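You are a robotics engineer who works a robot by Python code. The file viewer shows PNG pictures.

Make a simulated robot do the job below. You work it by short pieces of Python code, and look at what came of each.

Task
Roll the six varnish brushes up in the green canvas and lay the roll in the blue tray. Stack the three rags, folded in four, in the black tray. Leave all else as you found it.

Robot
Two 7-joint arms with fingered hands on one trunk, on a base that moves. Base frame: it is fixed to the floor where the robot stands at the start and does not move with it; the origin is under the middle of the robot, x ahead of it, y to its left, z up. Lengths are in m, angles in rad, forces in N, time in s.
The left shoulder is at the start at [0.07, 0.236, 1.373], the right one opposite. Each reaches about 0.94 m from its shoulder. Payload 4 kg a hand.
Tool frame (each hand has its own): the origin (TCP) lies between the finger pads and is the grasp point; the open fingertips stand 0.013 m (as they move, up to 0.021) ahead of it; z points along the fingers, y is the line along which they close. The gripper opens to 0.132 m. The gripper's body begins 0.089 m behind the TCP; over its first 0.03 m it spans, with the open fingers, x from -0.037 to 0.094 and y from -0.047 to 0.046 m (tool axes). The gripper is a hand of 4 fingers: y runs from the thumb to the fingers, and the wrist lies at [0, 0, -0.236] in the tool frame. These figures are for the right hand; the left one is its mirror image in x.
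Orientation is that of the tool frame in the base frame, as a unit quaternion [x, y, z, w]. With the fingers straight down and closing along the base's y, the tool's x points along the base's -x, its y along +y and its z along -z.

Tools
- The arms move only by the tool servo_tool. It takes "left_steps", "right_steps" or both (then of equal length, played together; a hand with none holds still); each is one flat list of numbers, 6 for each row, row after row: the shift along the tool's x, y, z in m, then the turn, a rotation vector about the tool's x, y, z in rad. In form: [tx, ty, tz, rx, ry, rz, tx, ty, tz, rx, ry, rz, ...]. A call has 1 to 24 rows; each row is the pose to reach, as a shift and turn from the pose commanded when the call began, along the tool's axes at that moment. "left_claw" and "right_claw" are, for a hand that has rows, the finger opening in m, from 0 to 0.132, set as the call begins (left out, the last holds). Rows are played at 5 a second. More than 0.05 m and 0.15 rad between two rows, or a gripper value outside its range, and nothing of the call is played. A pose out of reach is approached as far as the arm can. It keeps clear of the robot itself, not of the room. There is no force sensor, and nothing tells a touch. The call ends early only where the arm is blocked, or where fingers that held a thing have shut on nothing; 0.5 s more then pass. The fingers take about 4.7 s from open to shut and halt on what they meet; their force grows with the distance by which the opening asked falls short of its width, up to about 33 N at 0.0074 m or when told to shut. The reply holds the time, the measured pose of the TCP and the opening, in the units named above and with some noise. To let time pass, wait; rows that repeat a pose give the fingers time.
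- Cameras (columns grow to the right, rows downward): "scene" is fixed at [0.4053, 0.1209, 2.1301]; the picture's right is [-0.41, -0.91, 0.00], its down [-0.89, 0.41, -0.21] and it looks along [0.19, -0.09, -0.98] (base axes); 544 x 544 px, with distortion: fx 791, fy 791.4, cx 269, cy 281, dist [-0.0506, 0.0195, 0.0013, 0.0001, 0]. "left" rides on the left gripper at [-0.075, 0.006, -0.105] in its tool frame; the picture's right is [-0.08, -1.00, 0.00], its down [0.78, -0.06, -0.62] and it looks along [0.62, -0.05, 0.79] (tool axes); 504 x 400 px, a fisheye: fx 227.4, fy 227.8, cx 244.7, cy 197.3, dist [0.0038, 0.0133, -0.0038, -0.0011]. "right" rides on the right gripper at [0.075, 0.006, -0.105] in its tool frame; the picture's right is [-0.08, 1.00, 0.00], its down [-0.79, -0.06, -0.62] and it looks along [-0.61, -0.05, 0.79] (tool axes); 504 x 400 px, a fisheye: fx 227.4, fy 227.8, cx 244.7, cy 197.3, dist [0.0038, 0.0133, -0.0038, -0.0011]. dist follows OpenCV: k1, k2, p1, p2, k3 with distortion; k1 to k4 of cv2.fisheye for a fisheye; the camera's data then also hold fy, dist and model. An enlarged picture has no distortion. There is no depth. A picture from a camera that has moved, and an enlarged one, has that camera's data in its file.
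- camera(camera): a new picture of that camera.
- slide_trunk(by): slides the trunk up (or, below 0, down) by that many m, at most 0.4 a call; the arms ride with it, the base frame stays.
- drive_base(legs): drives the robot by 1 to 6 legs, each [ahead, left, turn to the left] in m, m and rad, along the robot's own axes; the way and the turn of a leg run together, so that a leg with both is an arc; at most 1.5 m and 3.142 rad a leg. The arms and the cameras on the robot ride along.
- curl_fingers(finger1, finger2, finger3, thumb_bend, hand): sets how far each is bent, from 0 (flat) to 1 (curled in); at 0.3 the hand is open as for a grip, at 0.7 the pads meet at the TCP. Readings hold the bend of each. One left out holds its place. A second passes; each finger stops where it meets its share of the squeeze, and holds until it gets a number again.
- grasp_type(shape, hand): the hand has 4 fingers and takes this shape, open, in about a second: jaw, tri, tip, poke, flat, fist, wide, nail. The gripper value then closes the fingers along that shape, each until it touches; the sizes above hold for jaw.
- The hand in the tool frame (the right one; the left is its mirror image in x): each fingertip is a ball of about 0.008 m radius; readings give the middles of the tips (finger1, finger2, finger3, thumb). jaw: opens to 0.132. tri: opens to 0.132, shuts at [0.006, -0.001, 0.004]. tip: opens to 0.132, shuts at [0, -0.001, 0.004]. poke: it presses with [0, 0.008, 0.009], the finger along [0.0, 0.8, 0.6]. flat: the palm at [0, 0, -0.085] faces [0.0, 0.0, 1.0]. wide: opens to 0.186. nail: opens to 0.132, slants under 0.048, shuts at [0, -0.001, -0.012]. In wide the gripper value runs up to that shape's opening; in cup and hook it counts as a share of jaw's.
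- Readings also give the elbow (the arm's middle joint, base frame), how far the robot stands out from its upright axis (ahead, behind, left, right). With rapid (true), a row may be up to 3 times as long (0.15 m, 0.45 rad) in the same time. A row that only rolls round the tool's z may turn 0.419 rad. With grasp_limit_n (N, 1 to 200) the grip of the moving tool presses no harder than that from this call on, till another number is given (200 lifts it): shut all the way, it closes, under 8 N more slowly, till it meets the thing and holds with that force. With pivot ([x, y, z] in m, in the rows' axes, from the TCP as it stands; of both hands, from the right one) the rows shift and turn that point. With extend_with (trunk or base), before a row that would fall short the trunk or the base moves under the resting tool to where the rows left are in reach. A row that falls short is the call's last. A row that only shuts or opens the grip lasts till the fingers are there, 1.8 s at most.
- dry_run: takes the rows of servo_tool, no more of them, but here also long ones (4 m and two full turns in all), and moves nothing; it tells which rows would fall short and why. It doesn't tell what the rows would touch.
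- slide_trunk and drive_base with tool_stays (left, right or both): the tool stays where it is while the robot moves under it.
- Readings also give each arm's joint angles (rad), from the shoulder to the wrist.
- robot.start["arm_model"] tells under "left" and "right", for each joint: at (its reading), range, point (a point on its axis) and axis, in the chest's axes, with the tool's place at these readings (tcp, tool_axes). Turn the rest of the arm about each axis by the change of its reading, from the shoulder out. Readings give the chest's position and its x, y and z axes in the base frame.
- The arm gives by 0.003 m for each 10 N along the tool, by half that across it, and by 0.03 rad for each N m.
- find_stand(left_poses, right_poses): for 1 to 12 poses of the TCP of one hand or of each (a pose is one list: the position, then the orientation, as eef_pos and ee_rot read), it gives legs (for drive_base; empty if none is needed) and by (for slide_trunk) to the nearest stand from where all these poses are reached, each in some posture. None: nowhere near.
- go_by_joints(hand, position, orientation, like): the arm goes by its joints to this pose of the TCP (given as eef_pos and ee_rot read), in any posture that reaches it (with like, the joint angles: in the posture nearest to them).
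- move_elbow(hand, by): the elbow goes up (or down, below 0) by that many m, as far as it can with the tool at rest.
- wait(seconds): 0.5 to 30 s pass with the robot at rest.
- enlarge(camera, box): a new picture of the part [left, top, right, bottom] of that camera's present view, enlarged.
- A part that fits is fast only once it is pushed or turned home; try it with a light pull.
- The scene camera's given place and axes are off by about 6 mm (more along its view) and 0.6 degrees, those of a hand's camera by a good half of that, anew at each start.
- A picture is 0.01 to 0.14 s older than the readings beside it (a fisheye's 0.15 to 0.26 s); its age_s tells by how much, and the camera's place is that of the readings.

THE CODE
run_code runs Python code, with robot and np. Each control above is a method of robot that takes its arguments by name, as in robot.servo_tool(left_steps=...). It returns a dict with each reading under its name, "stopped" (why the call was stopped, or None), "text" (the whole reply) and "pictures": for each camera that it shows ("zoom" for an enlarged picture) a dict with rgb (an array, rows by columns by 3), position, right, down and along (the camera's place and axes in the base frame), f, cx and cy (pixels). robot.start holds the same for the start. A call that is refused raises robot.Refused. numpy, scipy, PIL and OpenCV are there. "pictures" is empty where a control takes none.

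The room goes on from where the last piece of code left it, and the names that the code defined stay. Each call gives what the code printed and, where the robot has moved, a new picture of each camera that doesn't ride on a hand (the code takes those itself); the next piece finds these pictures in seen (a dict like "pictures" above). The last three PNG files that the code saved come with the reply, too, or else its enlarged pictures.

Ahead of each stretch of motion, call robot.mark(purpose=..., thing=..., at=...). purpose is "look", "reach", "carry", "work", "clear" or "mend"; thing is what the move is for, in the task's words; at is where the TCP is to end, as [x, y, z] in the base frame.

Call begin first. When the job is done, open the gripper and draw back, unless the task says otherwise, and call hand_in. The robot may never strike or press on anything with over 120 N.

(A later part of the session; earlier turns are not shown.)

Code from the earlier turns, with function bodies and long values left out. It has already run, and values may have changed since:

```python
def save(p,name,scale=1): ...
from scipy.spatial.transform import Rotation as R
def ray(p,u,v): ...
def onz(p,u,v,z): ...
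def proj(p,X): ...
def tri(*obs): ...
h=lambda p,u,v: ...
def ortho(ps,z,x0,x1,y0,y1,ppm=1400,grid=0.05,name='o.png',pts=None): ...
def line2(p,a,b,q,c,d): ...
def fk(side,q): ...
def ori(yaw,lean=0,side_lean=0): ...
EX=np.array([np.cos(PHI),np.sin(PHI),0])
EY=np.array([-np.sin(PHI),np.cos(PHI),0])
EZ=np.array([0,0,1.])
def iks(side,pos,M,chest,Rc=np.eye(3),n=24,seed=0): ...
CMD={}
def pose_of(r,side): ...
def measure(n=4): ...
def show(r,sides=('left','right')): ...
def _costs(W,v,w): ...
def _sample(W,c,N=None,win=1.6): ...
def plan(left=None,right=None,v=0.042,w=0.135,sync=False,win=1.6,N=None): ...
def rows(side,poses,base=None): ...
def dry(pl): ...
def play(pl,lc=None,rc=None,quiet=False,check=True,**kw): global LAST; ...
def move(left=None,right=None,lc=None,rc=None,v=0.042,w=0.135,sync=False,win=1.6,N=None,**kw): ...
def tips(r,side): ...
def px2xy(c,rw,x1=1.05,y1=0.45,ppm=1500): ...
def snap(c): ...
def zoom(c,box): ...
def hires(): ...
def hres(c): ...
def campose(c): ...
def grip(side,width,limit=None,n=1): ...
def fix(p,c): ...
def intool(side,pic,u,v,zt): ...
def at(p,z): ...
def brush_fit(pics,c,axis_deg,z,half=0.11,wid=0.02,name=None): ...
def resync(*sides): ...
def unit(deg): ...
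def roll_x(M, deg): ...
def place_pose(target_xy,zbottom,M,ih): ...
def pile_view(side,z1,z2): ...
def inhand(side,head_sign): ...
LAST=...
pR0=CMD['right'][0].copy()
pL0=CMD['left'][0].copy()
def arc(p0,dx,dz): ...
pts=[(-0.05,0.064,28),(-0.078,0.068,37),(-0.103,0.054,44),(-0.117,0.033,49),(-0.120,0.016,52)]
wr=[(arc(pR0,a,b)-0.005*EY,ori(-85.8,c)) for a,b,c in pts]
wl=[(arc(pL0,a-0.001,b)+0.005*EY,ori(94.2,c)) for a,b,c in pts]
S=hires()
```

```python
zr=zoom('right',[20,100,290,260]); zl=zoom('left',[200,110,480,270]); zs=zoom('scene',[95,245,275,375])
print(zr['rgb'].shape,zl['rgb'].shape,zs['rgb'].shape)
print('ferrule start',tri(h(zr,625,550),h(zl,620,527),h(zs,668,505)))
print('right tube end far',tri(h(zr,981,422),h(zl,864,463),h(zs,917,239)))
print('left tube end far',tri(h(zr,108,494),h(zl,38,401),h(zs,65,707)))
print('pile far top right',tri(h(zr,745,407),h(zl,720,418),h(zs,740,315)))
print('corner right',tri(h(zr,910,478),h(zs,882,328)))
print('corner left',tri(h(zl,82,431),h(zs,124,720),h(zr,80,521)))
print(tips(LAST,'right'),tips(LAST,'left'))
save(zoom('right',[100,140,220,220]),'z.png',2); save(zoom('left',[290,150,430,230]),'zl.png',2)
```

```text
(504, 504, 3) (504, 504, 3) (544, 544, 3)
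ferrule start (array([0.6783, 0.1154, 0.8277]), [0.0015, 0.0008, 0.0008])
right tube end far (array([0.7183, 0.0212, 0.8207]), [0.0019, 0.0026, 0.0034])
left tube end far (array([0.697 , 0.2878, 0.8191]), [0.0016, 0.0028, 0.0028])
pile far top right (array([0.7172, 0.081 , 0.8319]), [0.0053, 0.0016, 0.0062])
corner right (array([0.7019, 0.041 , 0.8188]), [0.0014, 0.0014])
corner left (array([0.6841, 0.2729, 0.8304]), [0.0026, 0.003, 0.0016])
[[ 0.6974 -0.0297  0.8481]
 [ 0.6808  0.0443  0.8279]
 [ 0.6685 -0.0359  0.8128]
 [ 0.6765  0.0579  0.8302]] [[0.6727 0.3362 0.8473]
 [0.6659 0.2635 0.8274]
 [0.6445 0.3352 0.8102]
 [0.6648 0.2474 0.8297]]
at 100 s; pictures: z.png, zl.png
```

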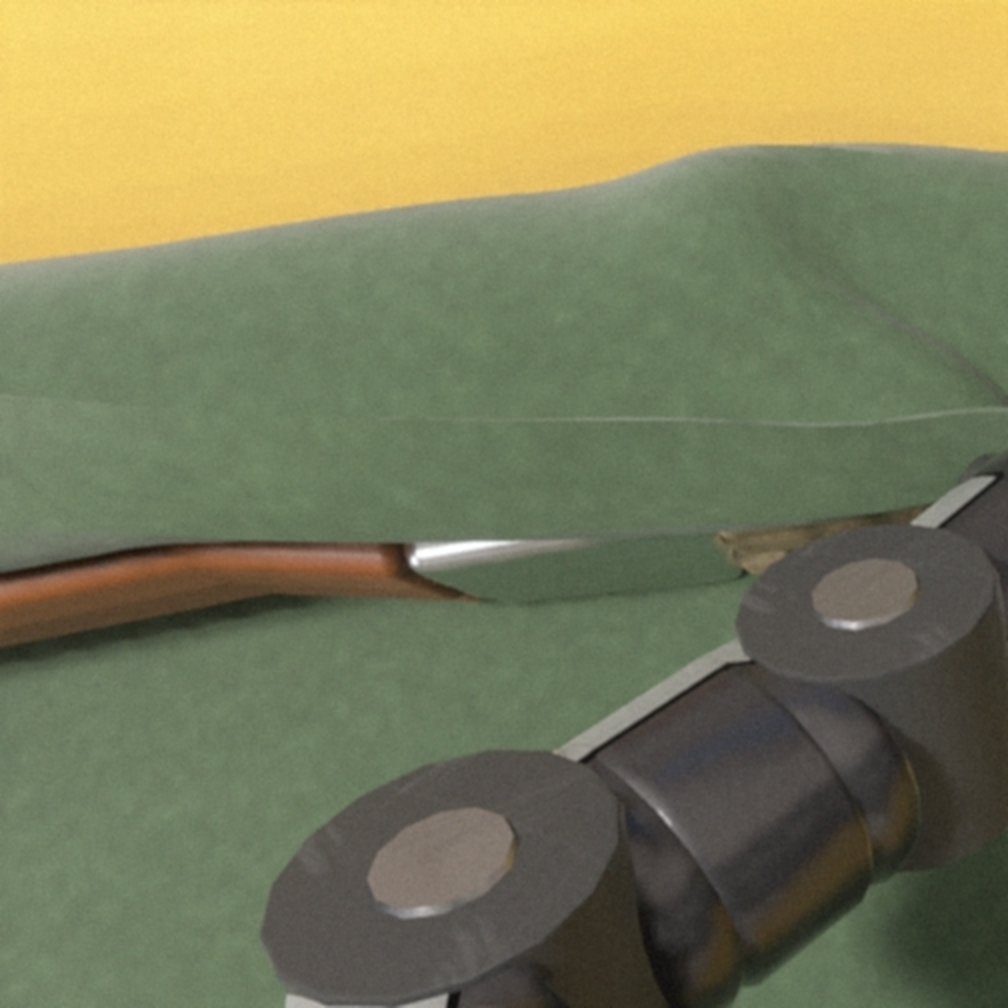

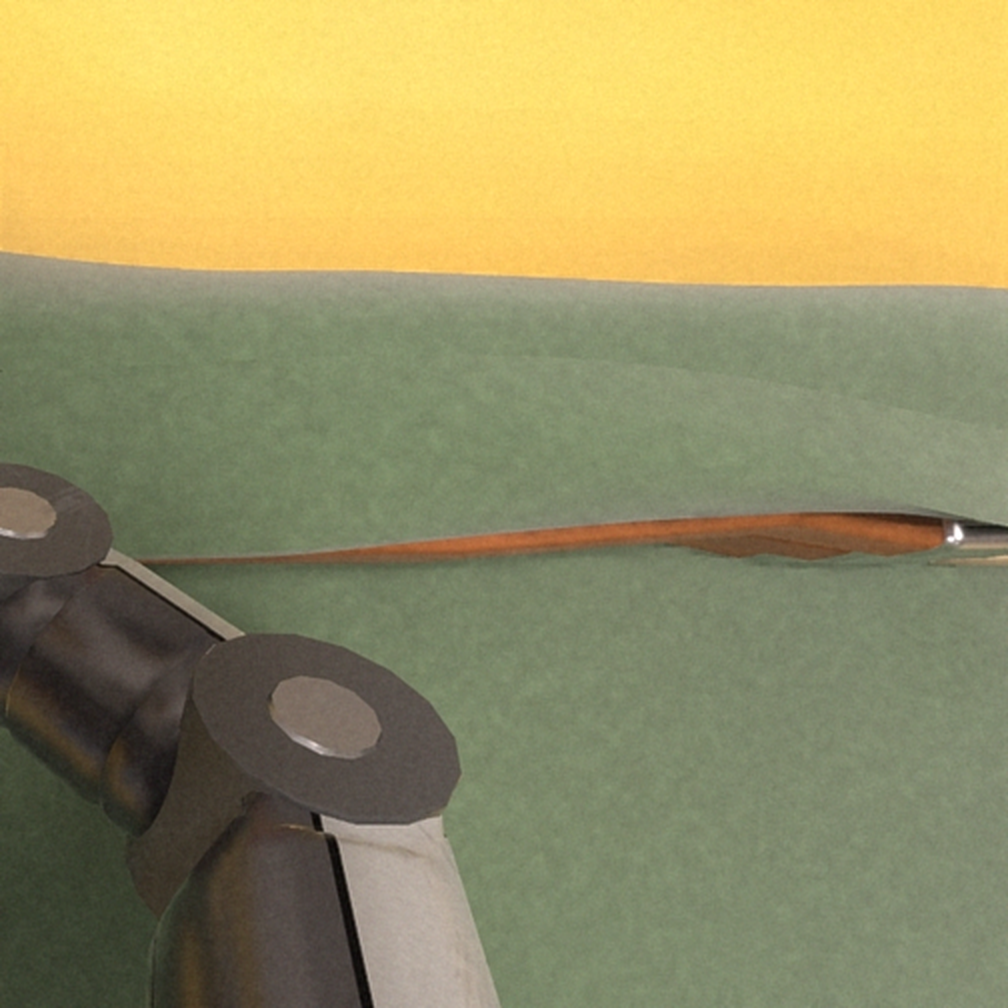

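```python
robot.mark(purpose='clear',thing='green canvas',at=list(CMD['right'][0]+[-0.03,0,0.04]))
r=play({k:[CMD[k]]*3 for k in ('left','right')},lc=0.016,rc=0.016,check=False)
save(zoom('right',[20,100,290,260]),'z0.png',2)
p=CMD['right'][0];q=CMD['left'][0]
r=move(right=[(p-0.018*EX+[0,0,0.006],None,0.012),(p-0.025*EX+[0,0,0.06],ori(-85.8,35))],left=[(q-0.018*EX+[0,0,0.006],None,0.012),(q-0.025*EX+[0,0.02,0.06],ori(94.2,35))],v=0.03,sync=True)
save(zoom('right',[40,60,310,260]),'z.png',2); save(zoom('scene',[95,245,275,375]),'s.png',2)
```

```text
t 102.1 stopped None
  left [0.662, 0.2593, 0.8308] err mm [ 0.3 -0.9 -0.2] rot 0.003 w 0.016 elbow [0.5542, 0.435, 1.2699] q [1.344, 0.227, -2.562, 1.845, -0.29, -1.351, -1.902]
  right [0.6762, 0.0476, 0.8304] err mm [ 0.2 -1.1 -0.1] rot 0.005 w 0.0165 elbow [0.1942, -0.146, 1.0319] q [-0.288, 0.108, -0.588, 1.808, 0.611, -0.567, 1.539]
t 104.3 stopped None
  left [0.637, 0.2778, 0.89] err mm [ 0.2 -0.5 -1. ] rot 0.002 w 0.0157 elbow [0.491, 0.5522, 1.2571] q [1.211, 0.639, -1.93, 2.077, -0.953, -1.117, -1.936]
  right [0.6517, 0.0455, 0.89] err mm [ 0.7 -1.4 -0.5] rot 0.002 w 0.0165 elbow [0.234, -0.114, 1.0241] q [-0.162, 0.03, -0.661, 2.028, 1.136, -1.094, 1.005]
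at 104 s; pictures: scene, z0.png, z.png, s.png
```

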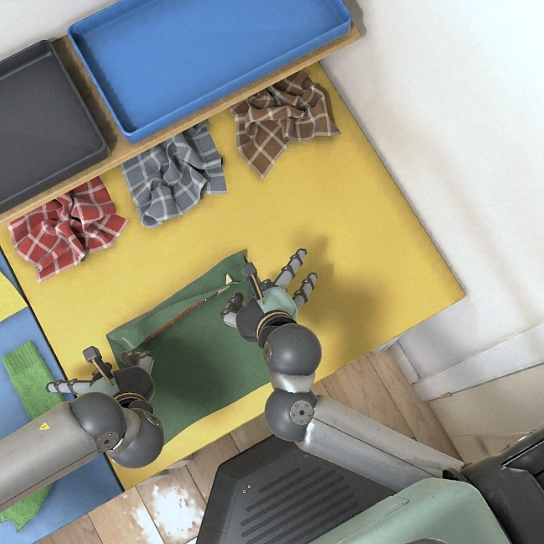

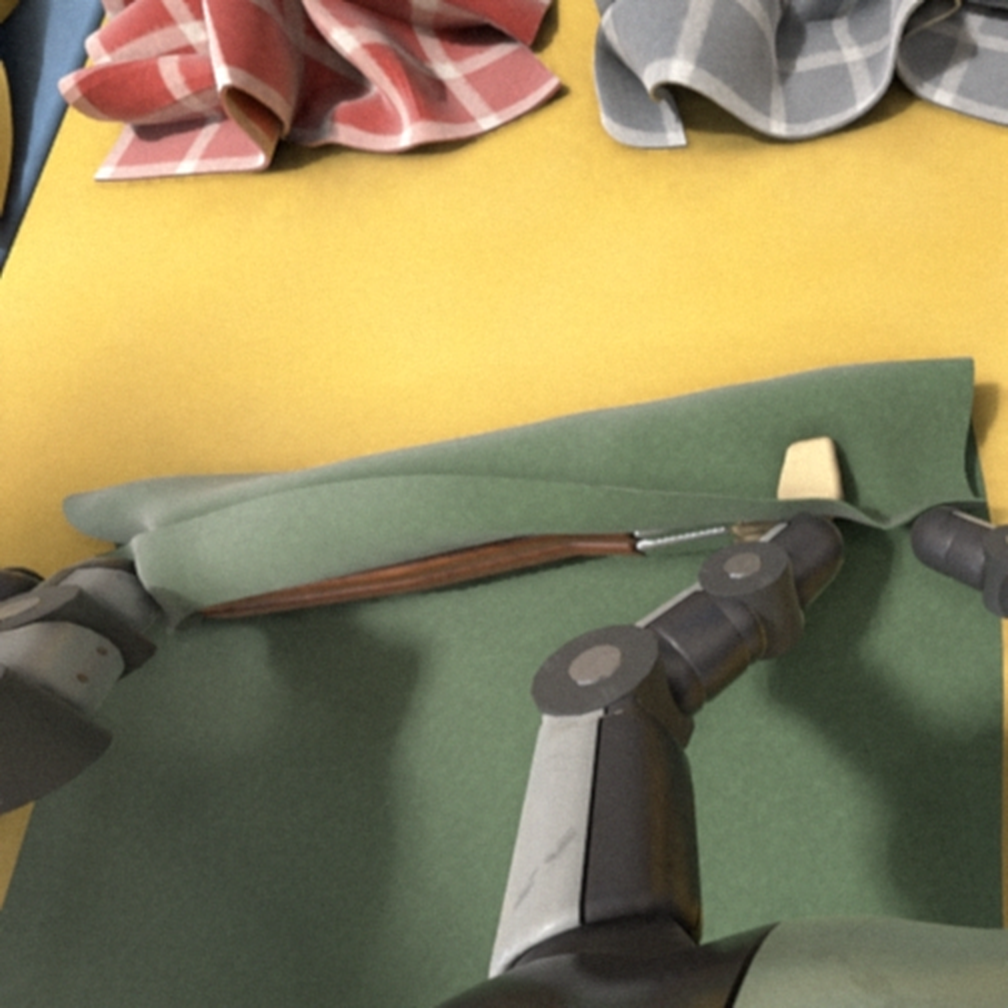

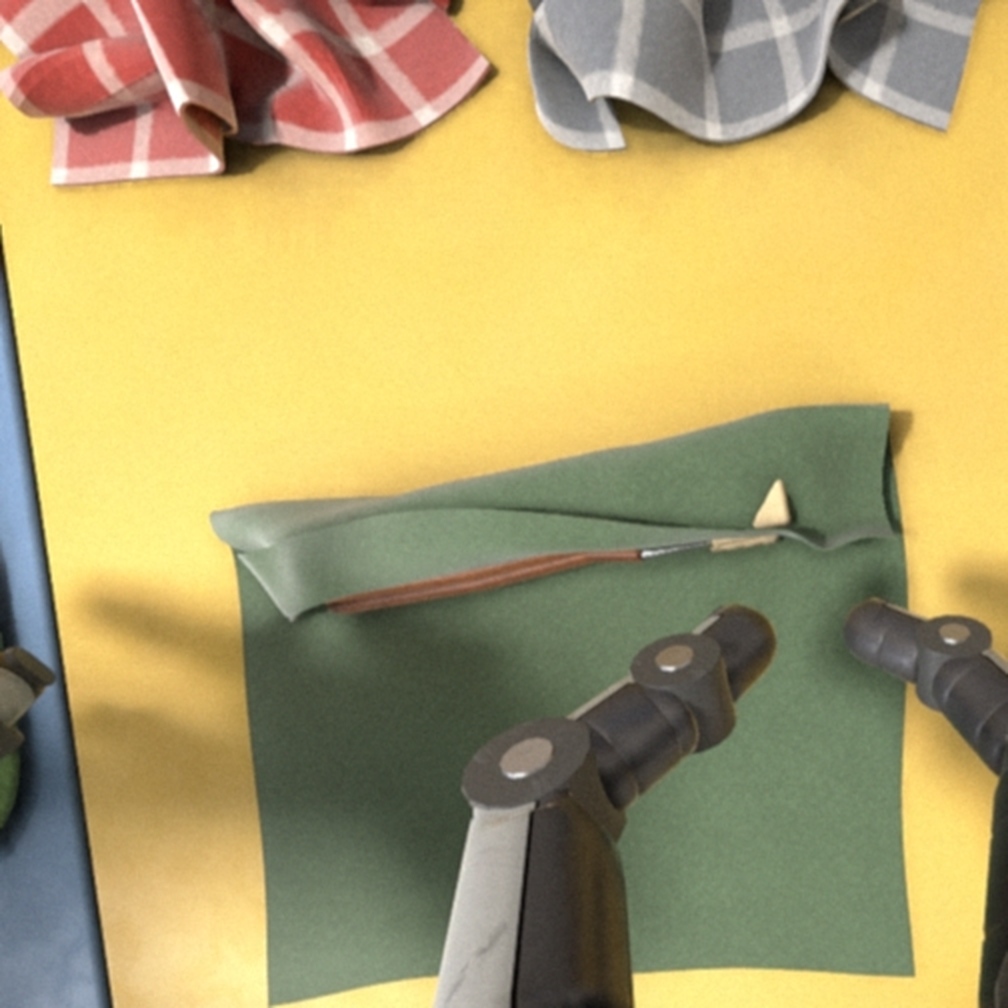

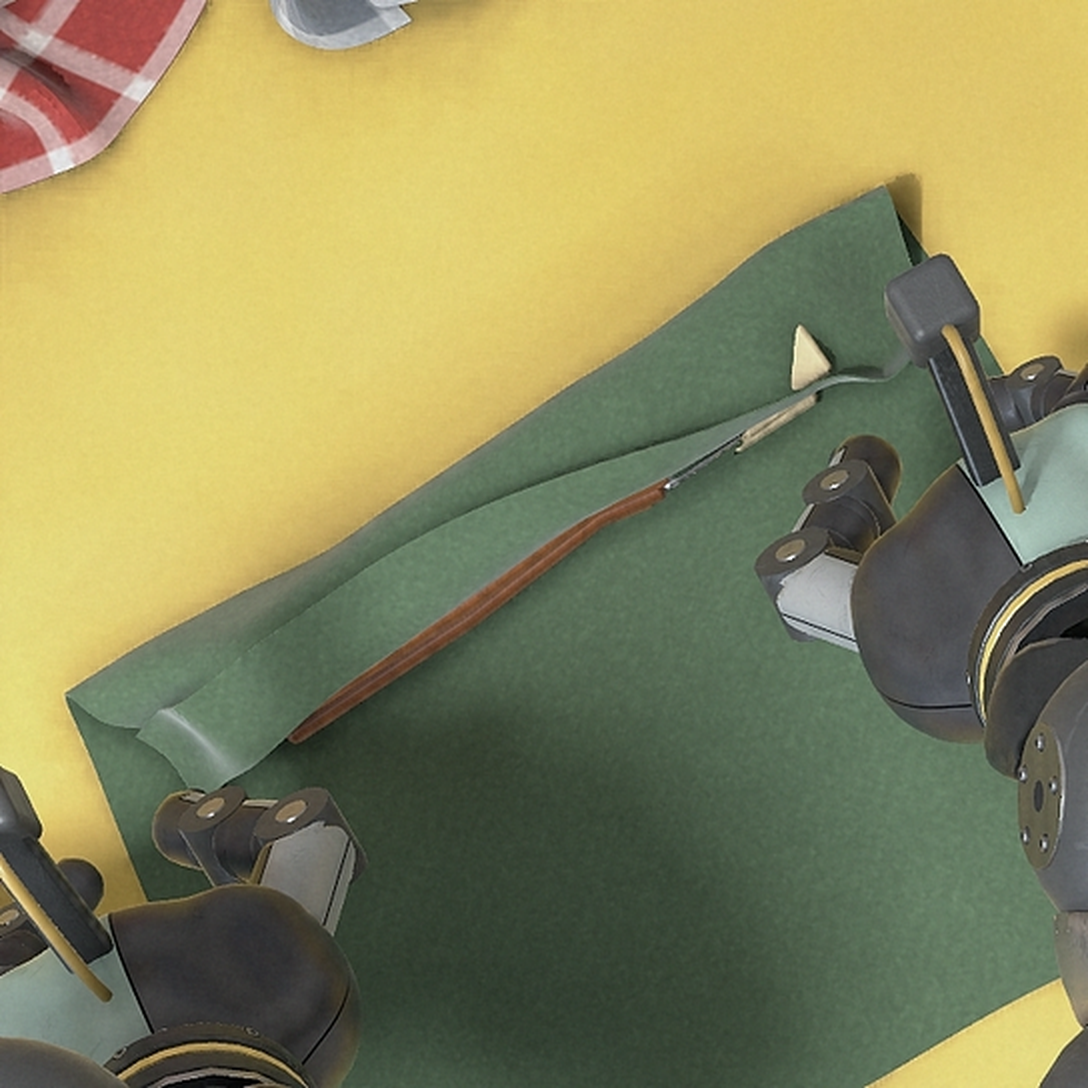

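```python
def toolcam(side='right'):
    return {'position':np.array([0.075,0.006,-0.105])+0.0008*np.array([-0.79,-0.06,-0.62])-0.003*np.array([-0.61,-0.05,0.79]),'right':np.array([-0.08,1,0.]),'down':np.array([-0.79,-0.06,-0.62]),'along':np.array([-0.61,-0.05,0.79]),'f':227.4,'fy':227.8,'cx':244.7,'cy':197.3,'dist':np.array([0.0038,0.0133,-0.0038,-0.0011]),'model':'fisheye'}
tc=toolcam()
def onx(p,u,v,x):
    o,d=ray(p,u,v); return o+d*(x-o[0])/d[0]
for nm,u,v,x in [('f tip',560,286,0.023),('f DIP',632,283,0.032),('f PIP',728,353,0.033),('t tip',392,368,0.0),('t IP',342,385,0.011),('t MP',241,463,0.012),
                 ('open f tip',722,282,0.023),('open DIP',757,294,0.032),('open PIP',783,370,0.033),('open t tip',255,380,0),('open t IP',230,396,0.011),('open t MP',222,473,0.012)]:
    print(nm,onx(tc,u/2,v/2,x))
S=hires(); RR=hres('right'); LL=hres('left')
ortho(S,0.825,0.6,0.8,-0.03,0.35,ppm=3000,grid=0.02,name='o.png');ortho(RR,0.825,0.6,0.8,-0.03,0.35,ppm=3000,grid=0.02,name='or.png');ortho(LL,0.826,0.6,0.8,-0.03,0.35,ppm=3000,grid=0.02,name='ol.png');
```

```text
f tip [0.023  0.0215 0.0089]
f DIP [ 0.032   0.0364 -0.0107]
f PIP [ 0.033   0.0462 -0.044 ]
t tip [ 0.     -0.0308  0.0076]
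t IP [ 0.011  -0.0382 -0.0153]
t MP [ 0.012  -0.056  -0.0444]
open f tip [0.023  0.0718 0.0092]
open DIP [ 0.032   0.0674 -0.0175]
open PIP [ 0.033   0.0551 -0.0502]
open t tip [ 0.     -0.0809  0.0073]
open t IP [ 0.011  -0.074  -0.0164]
open t MP [ 0.012  -0.0601 -0.0476]
at 104 s; pictures: o.png, or.png, ol.png
```

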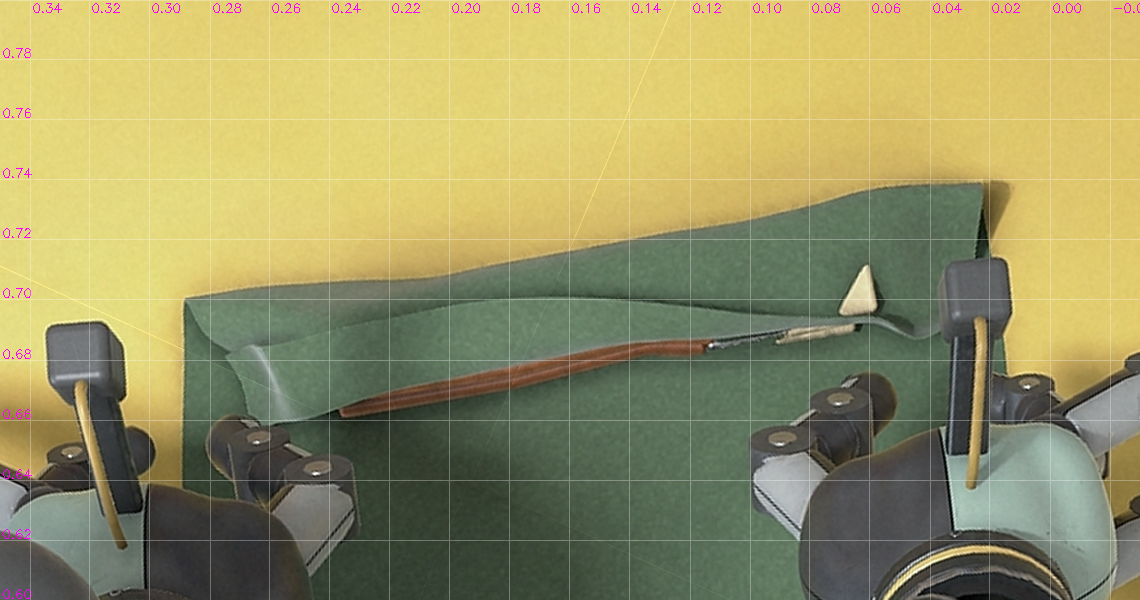

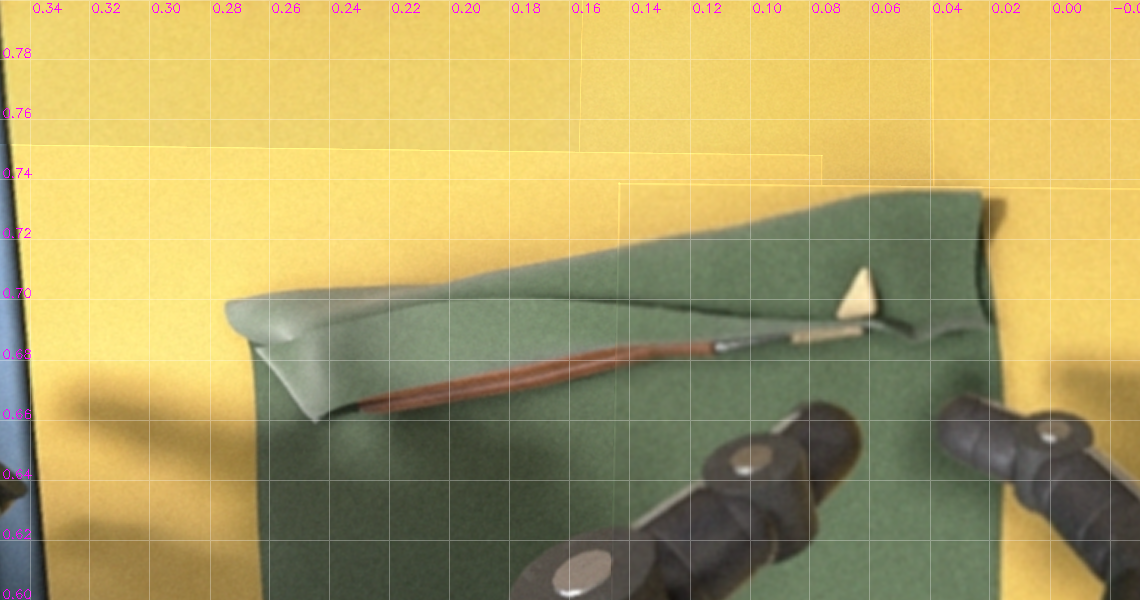

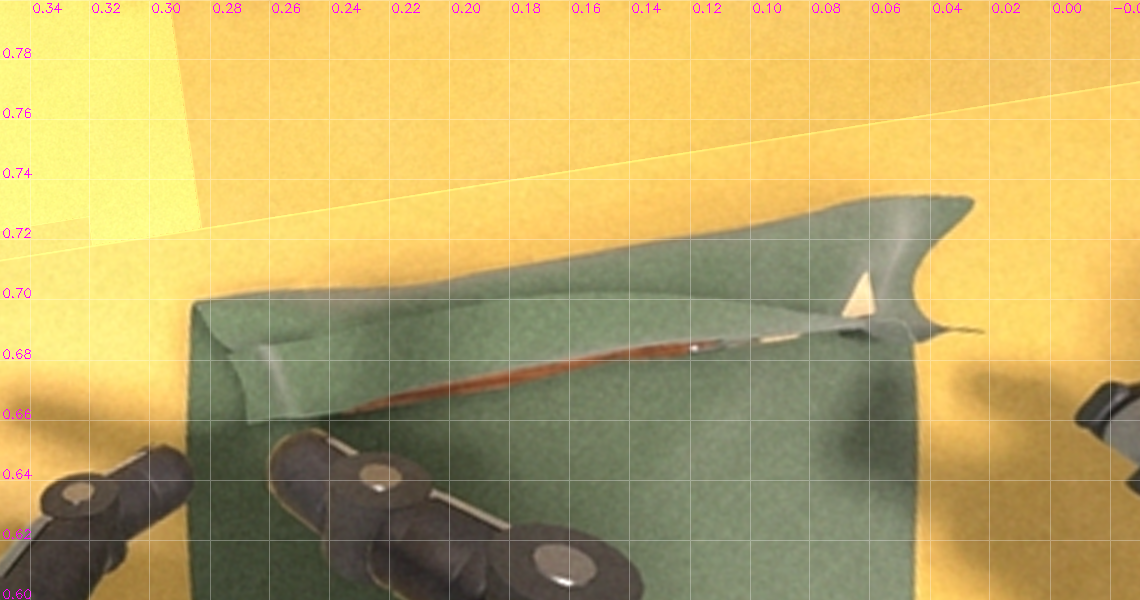

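```python
def rollpose(mid,axis_deg,lean,fingers_near=True):
    """pose whose fingertip midpoint is mid; the jaw closes across a roll lying square to direction axis_deg"""
    u=unit(axis_deg); a=np.cross(EZ,u)
    M=R.from_rotvec(-np.radians(lean)*a).as_matrix()@ori(axis_deg+(180 if fingers_near else 0))
    return np.array(mid)-M@np.array([0,-0.001,0.0045]),M
ax=9.0; u=unit(ax); C0=np.array([0.6965,0.153,0.0])   # left hand's frame
robot.mark(purpose='reach',thing='green canvas',at=list(at(C0,0.82)))
r=robot.grasp_type(shape='jaw',hand='left'); LAST=r
half=0.036
start=at(C0+u*(0.016+half),0.865)
wl=[rollpose(at(C0+u*0.02,0.90)+0.04*EY,ax,12),rollpose(start,ax,3)]
wr=[((0.64,-0.06,0.90),ori(-85.8,20))]
pl=plan(left=wl,right=wr); print(len(pl['left']))
r=play(pl,lc=0.056)
print(tips(r,'left'))
save(zoom('left',[100,30,390,300]),'zl.png',2); save(snap('right'),'z.png',2)
```

```text
16
t 109.6 stopped None
  left [0.7472, 0.1596, 0.8691] err mm [ 0.6 -1.3 -0.3] rot 0.004 w 0.0557 elbow [0.5649, 0.3686, 1.274] q [1.302, 0.073, -1.761, 1.082, -1.236, -0.194, -0.478]
  right [0.6399, -0.0612, 0.8994] err mm [-0.1 -1.2 -0.6] rot 0.005 w 0.0165 elbow [0.2901, -0.2259, 1.041] q [-0.03, 0.363, -0.595, 2.115, 1.183, -1.639, 1.075]
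[[0.7085 0.1766 0.8622]
 [0.7122 0.1537 0.8615]
 [0.7151 0.1308 0.8616]
 [0.7841 0.1657 0.8674]]
at 110 s; pictures: scene, zl.png, z.png
```

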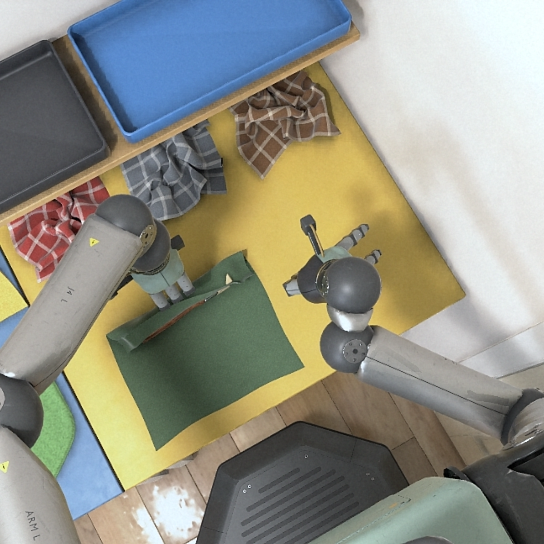

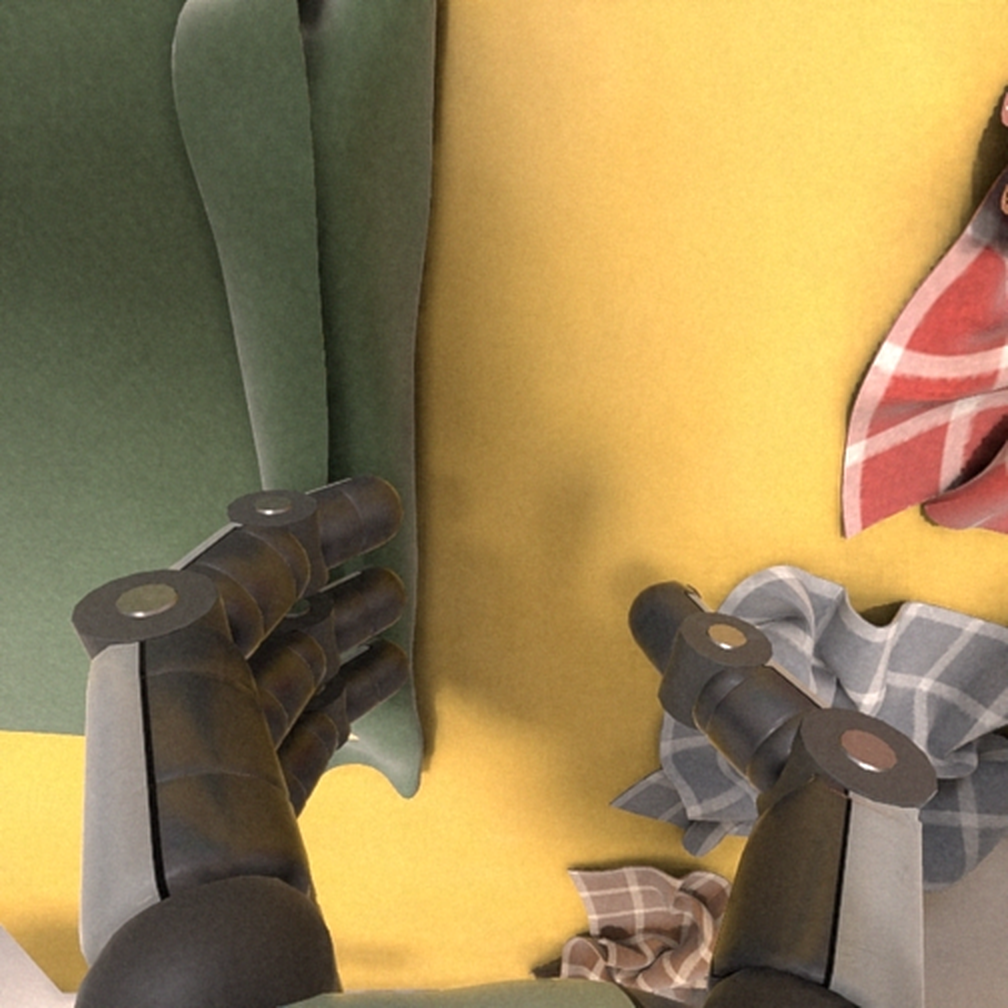

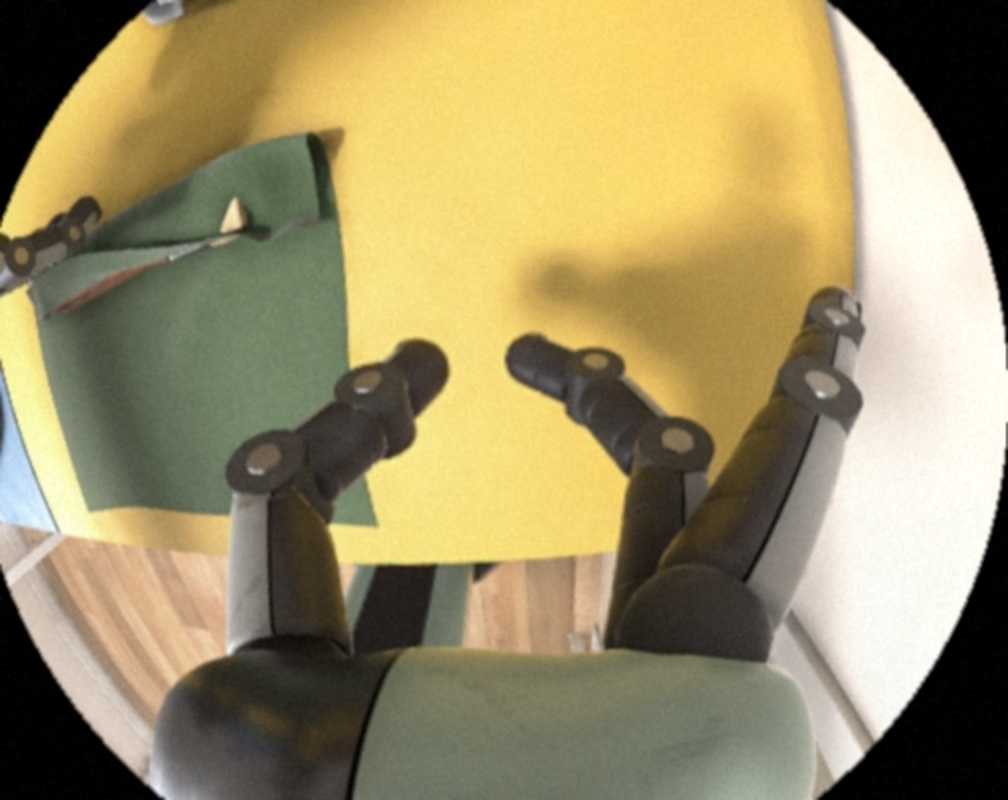

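```python
def fpose(s,z,lean,half,axis=None,C=None):
    """pose from the place (s along u from C, z) of the near fingertip's centre"""
    axis=ax if axis is None else axis; C=C0 if C is None else C
    uu=unit(axis); l=np.radians(lean)
    mid=at(C+uu*(s+half*np.cos(l)),z+half*np.sin(l))
    return rollpose(mid,axis,lean)
wl=[fpose(0.021,0.848,1,half),fpose(0.017,0.8405,0,half),fpose(-0.022,0.8405,-6,half),fpose(-0.033,0.833,-8,half),fpose(-0.034,0.8195,-7,half)]
robot.mark(purpose='work',thing='green canvas',at=list(wl[-1][0]))
r=move(left=wl,v=0.009,win=1.0)
print(tips(r,'left'))
save(zoom('left',[100,30,390,300]),'zl.png',2); save(zoom('right',[0,40,200,200]),'z.png',2); save(zoom('scene',[95,245,275,375]),'s.png',2)
```

```text
t 112.4 stopped None
  left [0.6991, 0.1522, 0.8189] err mm [ 1.3 -1.  -0.8] rot 0.006 w 0.0557 elbow [0.555, 0.3449, 1.242] q [1.204, 0.009, -1.777, 0.915, -1.253, -0.066, -0.564]
[[0.6597 0.169  0.8185]
 [0.6633 0.1461 0.8179]
 [0.6663 0.1232 0.8181]
 [0.735  0.1582 0.8105]]
at 113 s; pictures: scene, zl.png, z.png, s.png
```

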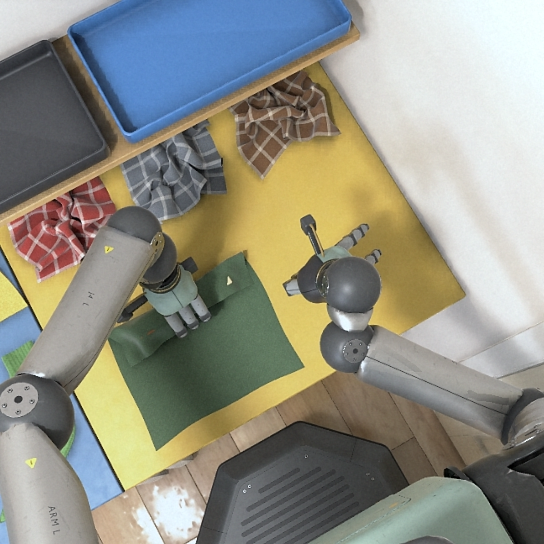

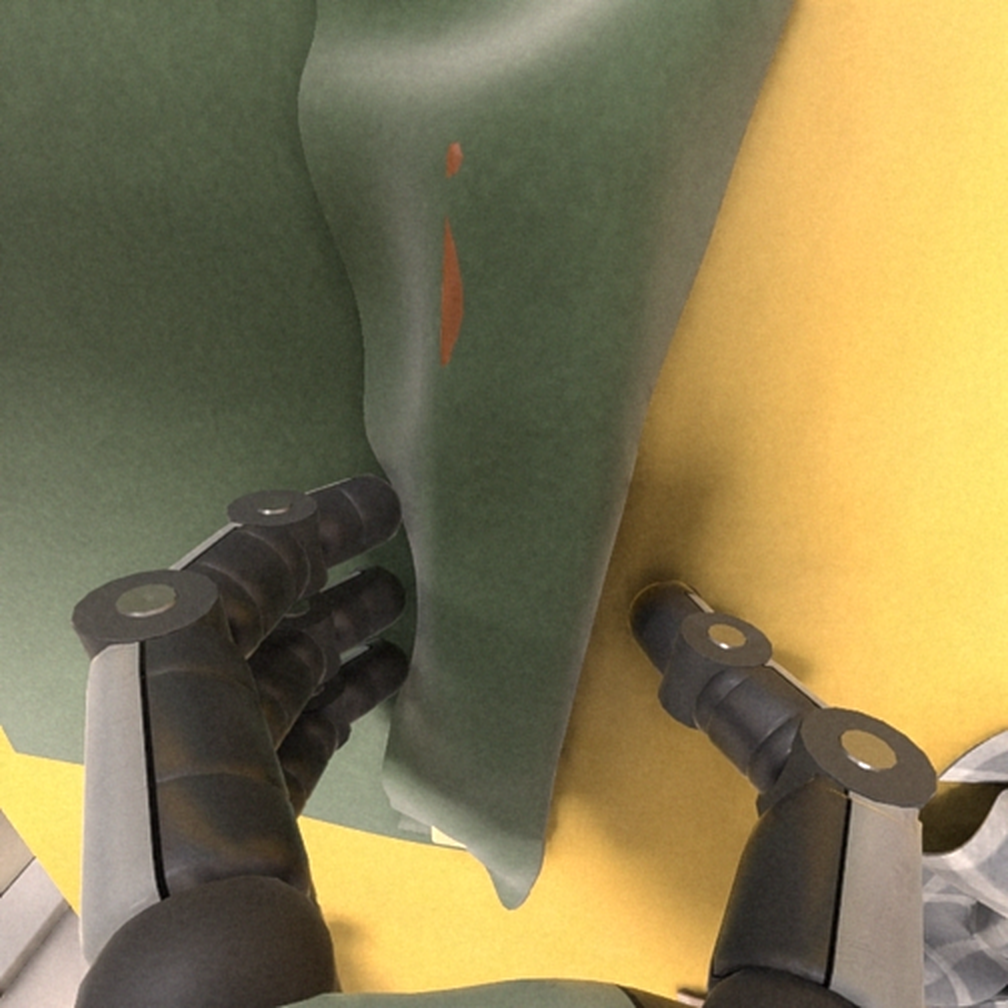

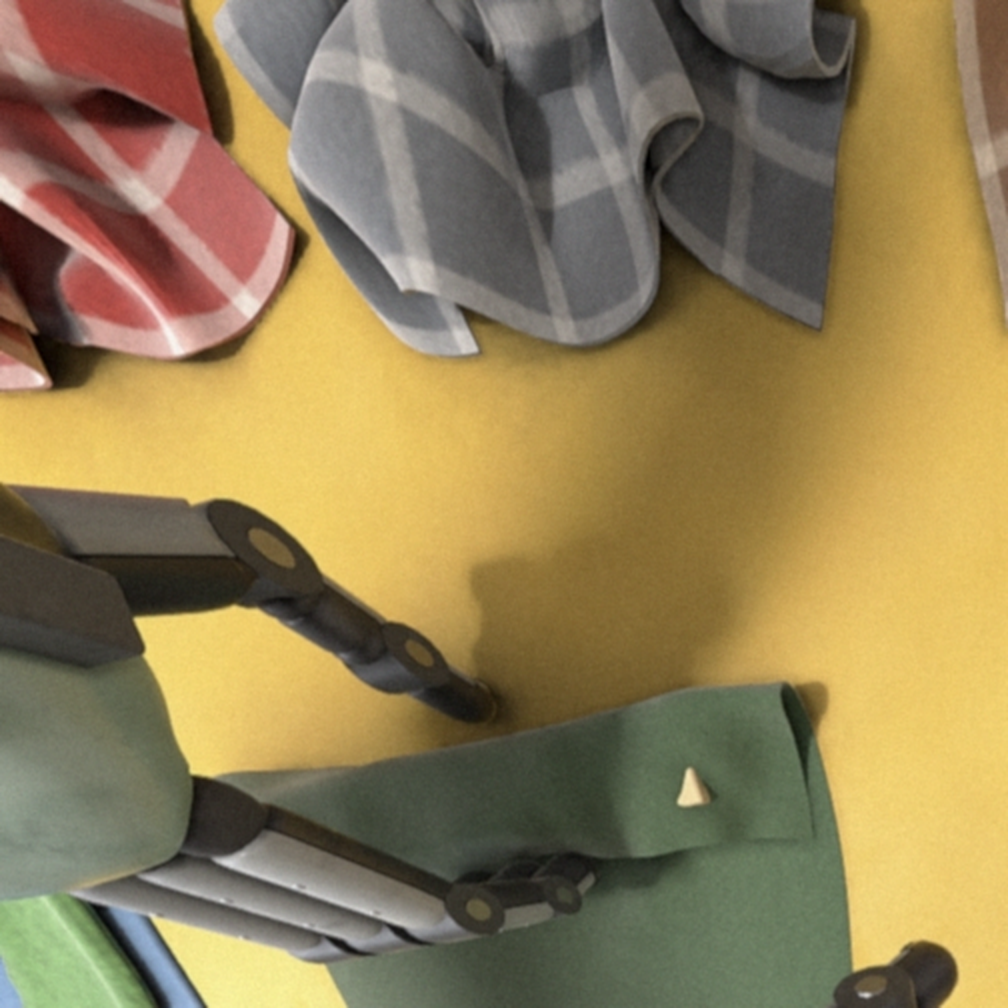

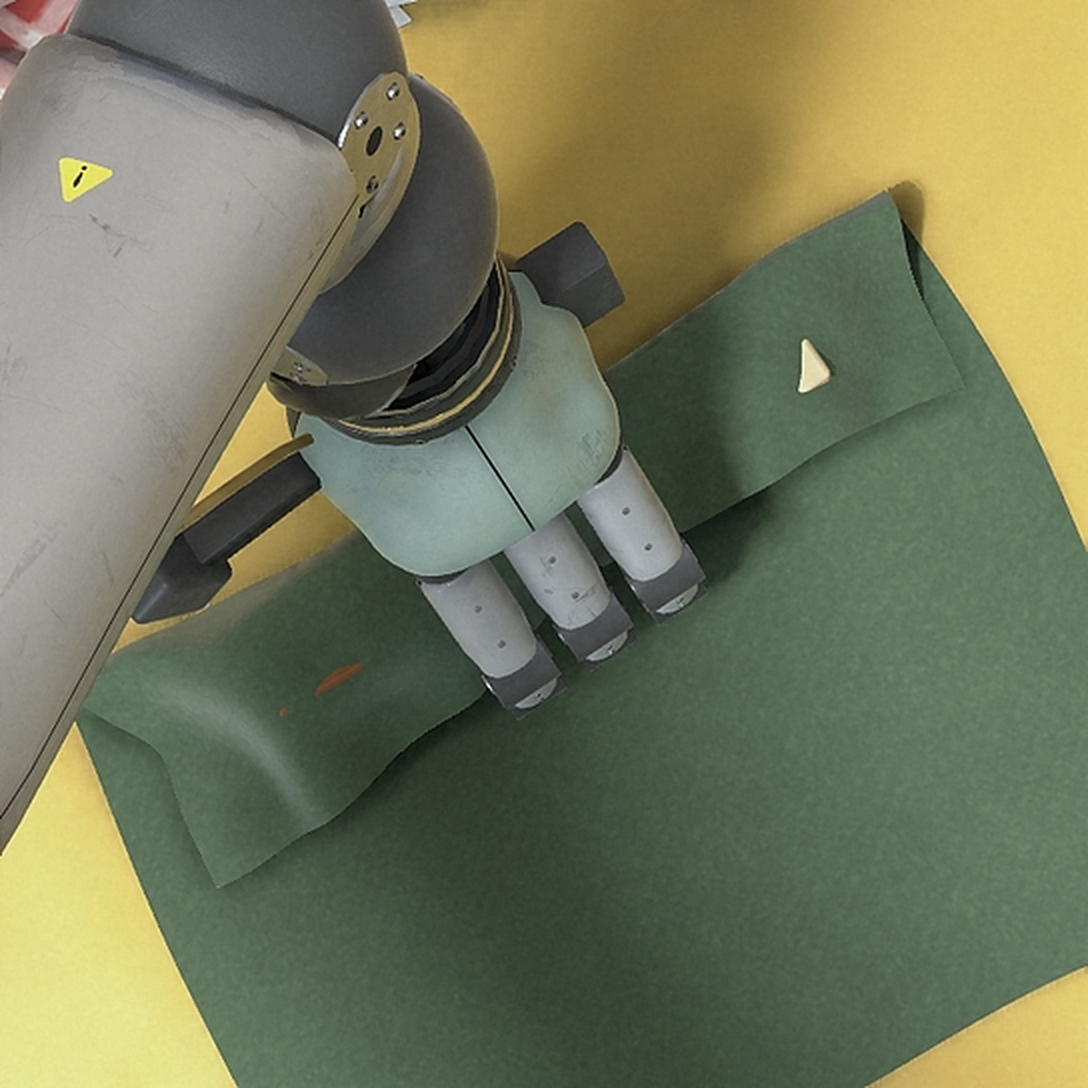

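```python
p,M=CMD['left']
r=play({'left':[(p-u*0.001*min(i,3)+[0,0,0.0005],M) for i in range(1,6)]},lc=0.0,grasp_limit_n=5,check=False)
print(tips(r,'left'),r['left_fingertips'])
save(zoom('left',[100,30,390,300]),'zl.png',2); save(zoom('right',[20,80,200,200]),'z.png',2); save(zoom('scene',[95,245,275,375]),'s.png',2)
```

```text
t 114.2 stopped None
  left [0.6956, 0.1516, 0.8208] err mm [ 0.8 -1.1  0.6] rot 0.004 w 0.0258 elbow [0.5553, 0.349, 1.242] q [1.204, 0.019, -1.77, 0.942, -1.257, -0.075, -0.55]
[[0.6717 0.1708 0.8169]
 [0.674  0.1481 0.8178]
 [0.6779 0.125  0.8172]
 [0.7218 0.1563 0.8128]] [[-0.0228, 0.0199, 0.0065], [0.0, 0.0213, 0.0057], [0.0234, 0.0211, 0.0062], [-0.0004, -0.0274, 0.0047]]
at 116 s; pictures: scene, zl.png, z.png, s.png
```

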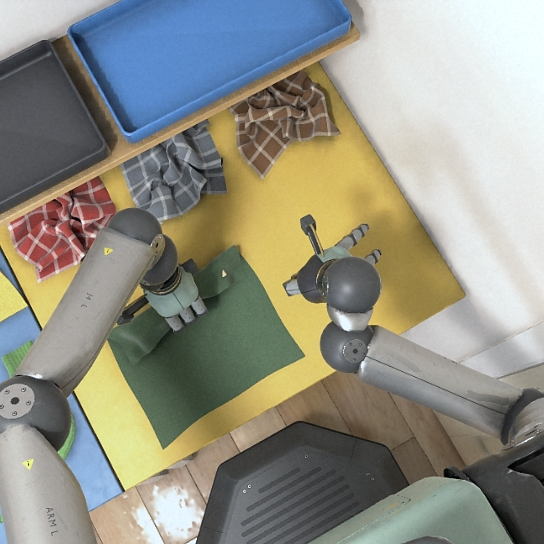

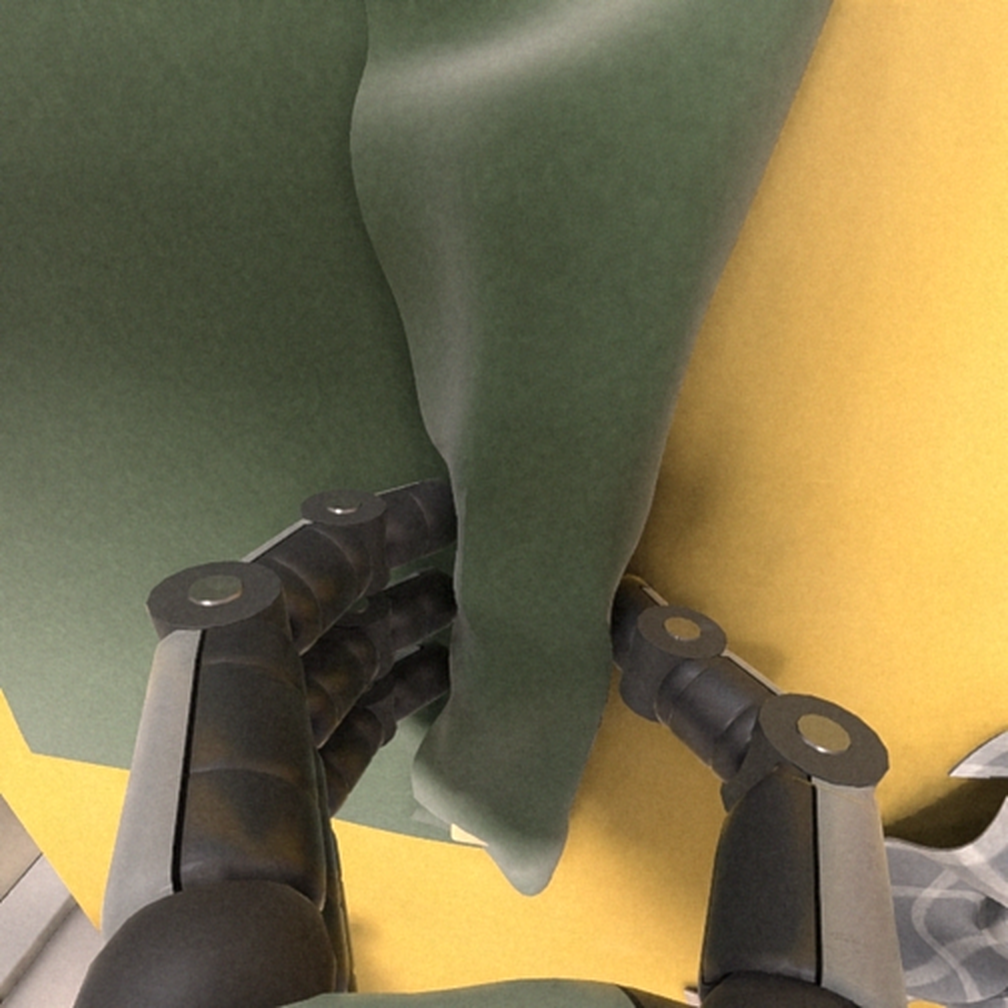

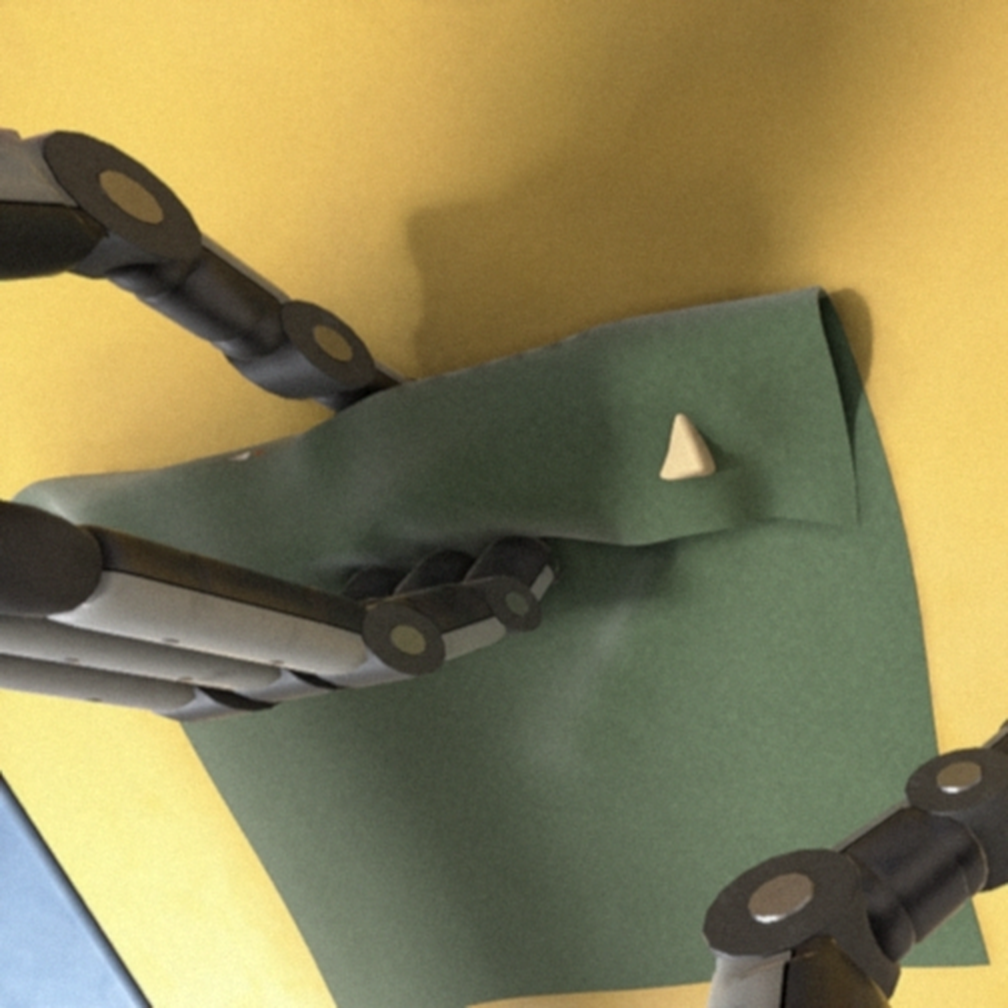

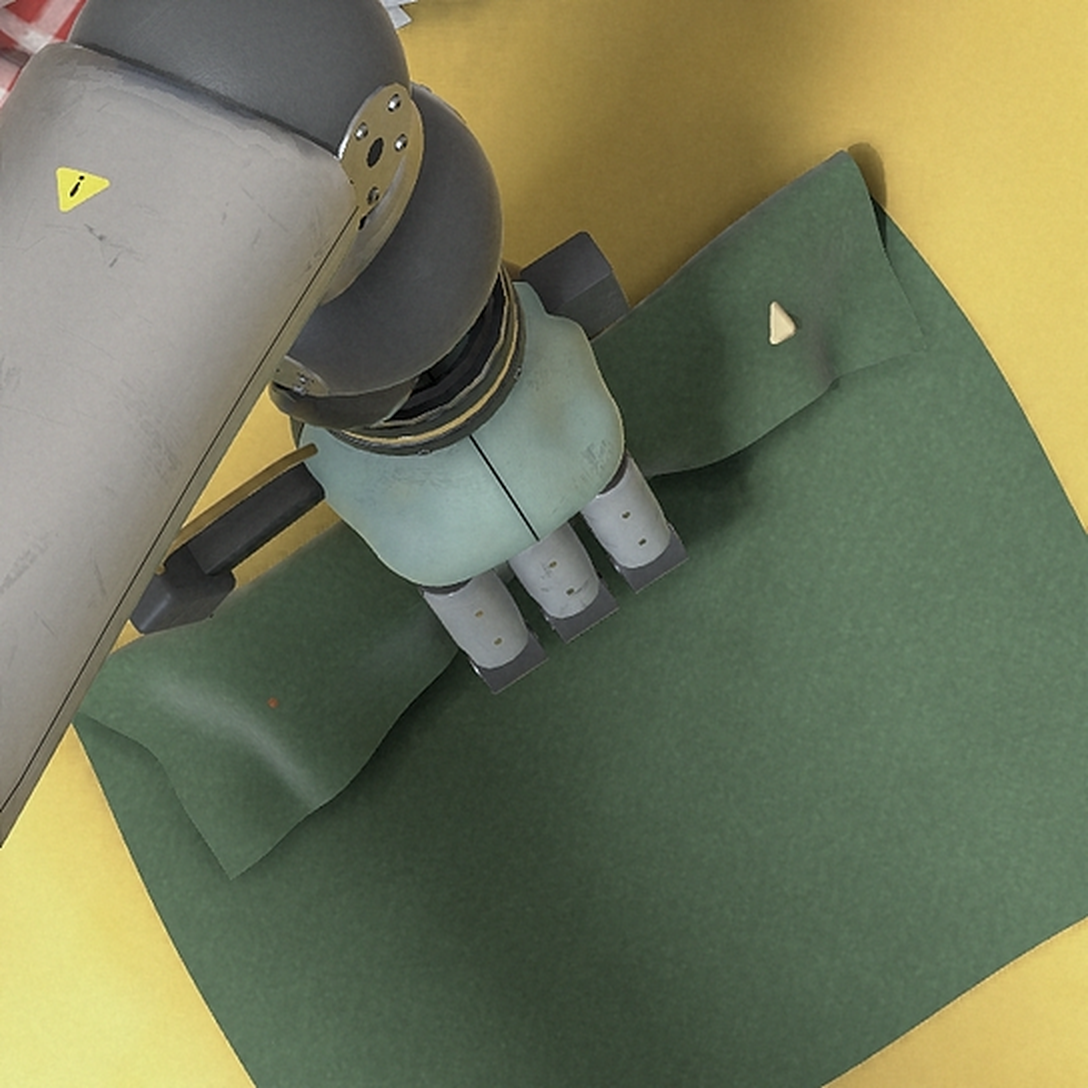

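```python
t=tips(LAST,'left'); mid0=(t[1]+t[3])/2; hf=np.linalg.norm(t[1]-t[3])/2; print(mid0,hf)
p,M=CMD['left']; off=M.T@(mid0-pose_of(LAST,'left')[0]); mid0=p+M@off
def gpose(mid,axis,lean,off):
    M=rollpose(mid,axis,lean)[1]; return mid-M@off,M
wl=[]
for ln,z,ds,a_ in [(8,0.8195,-0.002,8.5),(22,0.8235,-0.004,7.5),(36,0.8275,-0.006,6.5),(50,0.831,-0.008,6)]:
    wl.append(gpose(at(mid0+u*ds,z),a_,ln,off))
robot.mark(purpose='work',thing='green canvas',at=list(wl[-1][0]))
r=move(left=wl,w=0.09,win=1.2)
print(tips(r,'left'),r['left_fingertips'])
save(zoom('left',[100,30,390,300]),'zl.png',2); save(zoom('right',[20,80,200,200]),'z.png',2); save(zoom('scene',[95,245,275,375]),'s.png',2)
```

```text
[0.6979 0.1522 0.8153] 0.024355954097509718
t 118.8 stopped None
  left [0.6841, 0.1497, 0.8316] err mm [ 0.8 -1.5 -0.4] rot 0.004 w 0.0263 elbow [0.54, 0.3781, 1.2139] q [1.148, 0.091, -2.157, 1.606, -0.84, -1.319, -0.14]
[[0.6756 0.1715 0.817 ]
 [0.6793 0.1486 0.8172]
 [0.6822 0.1268 0.8196]
 [0.7039 0.1517 0.8508]] [[-0.0225, 0.0152, 0.0046], [0.0006, 0.0142, 0.0055], [0.0226, 0.0119, 0.0044], [0.0, -0.0275, 0.0029]]
at 120 s; pictures: scene, zl.png, z.png, s.png
```

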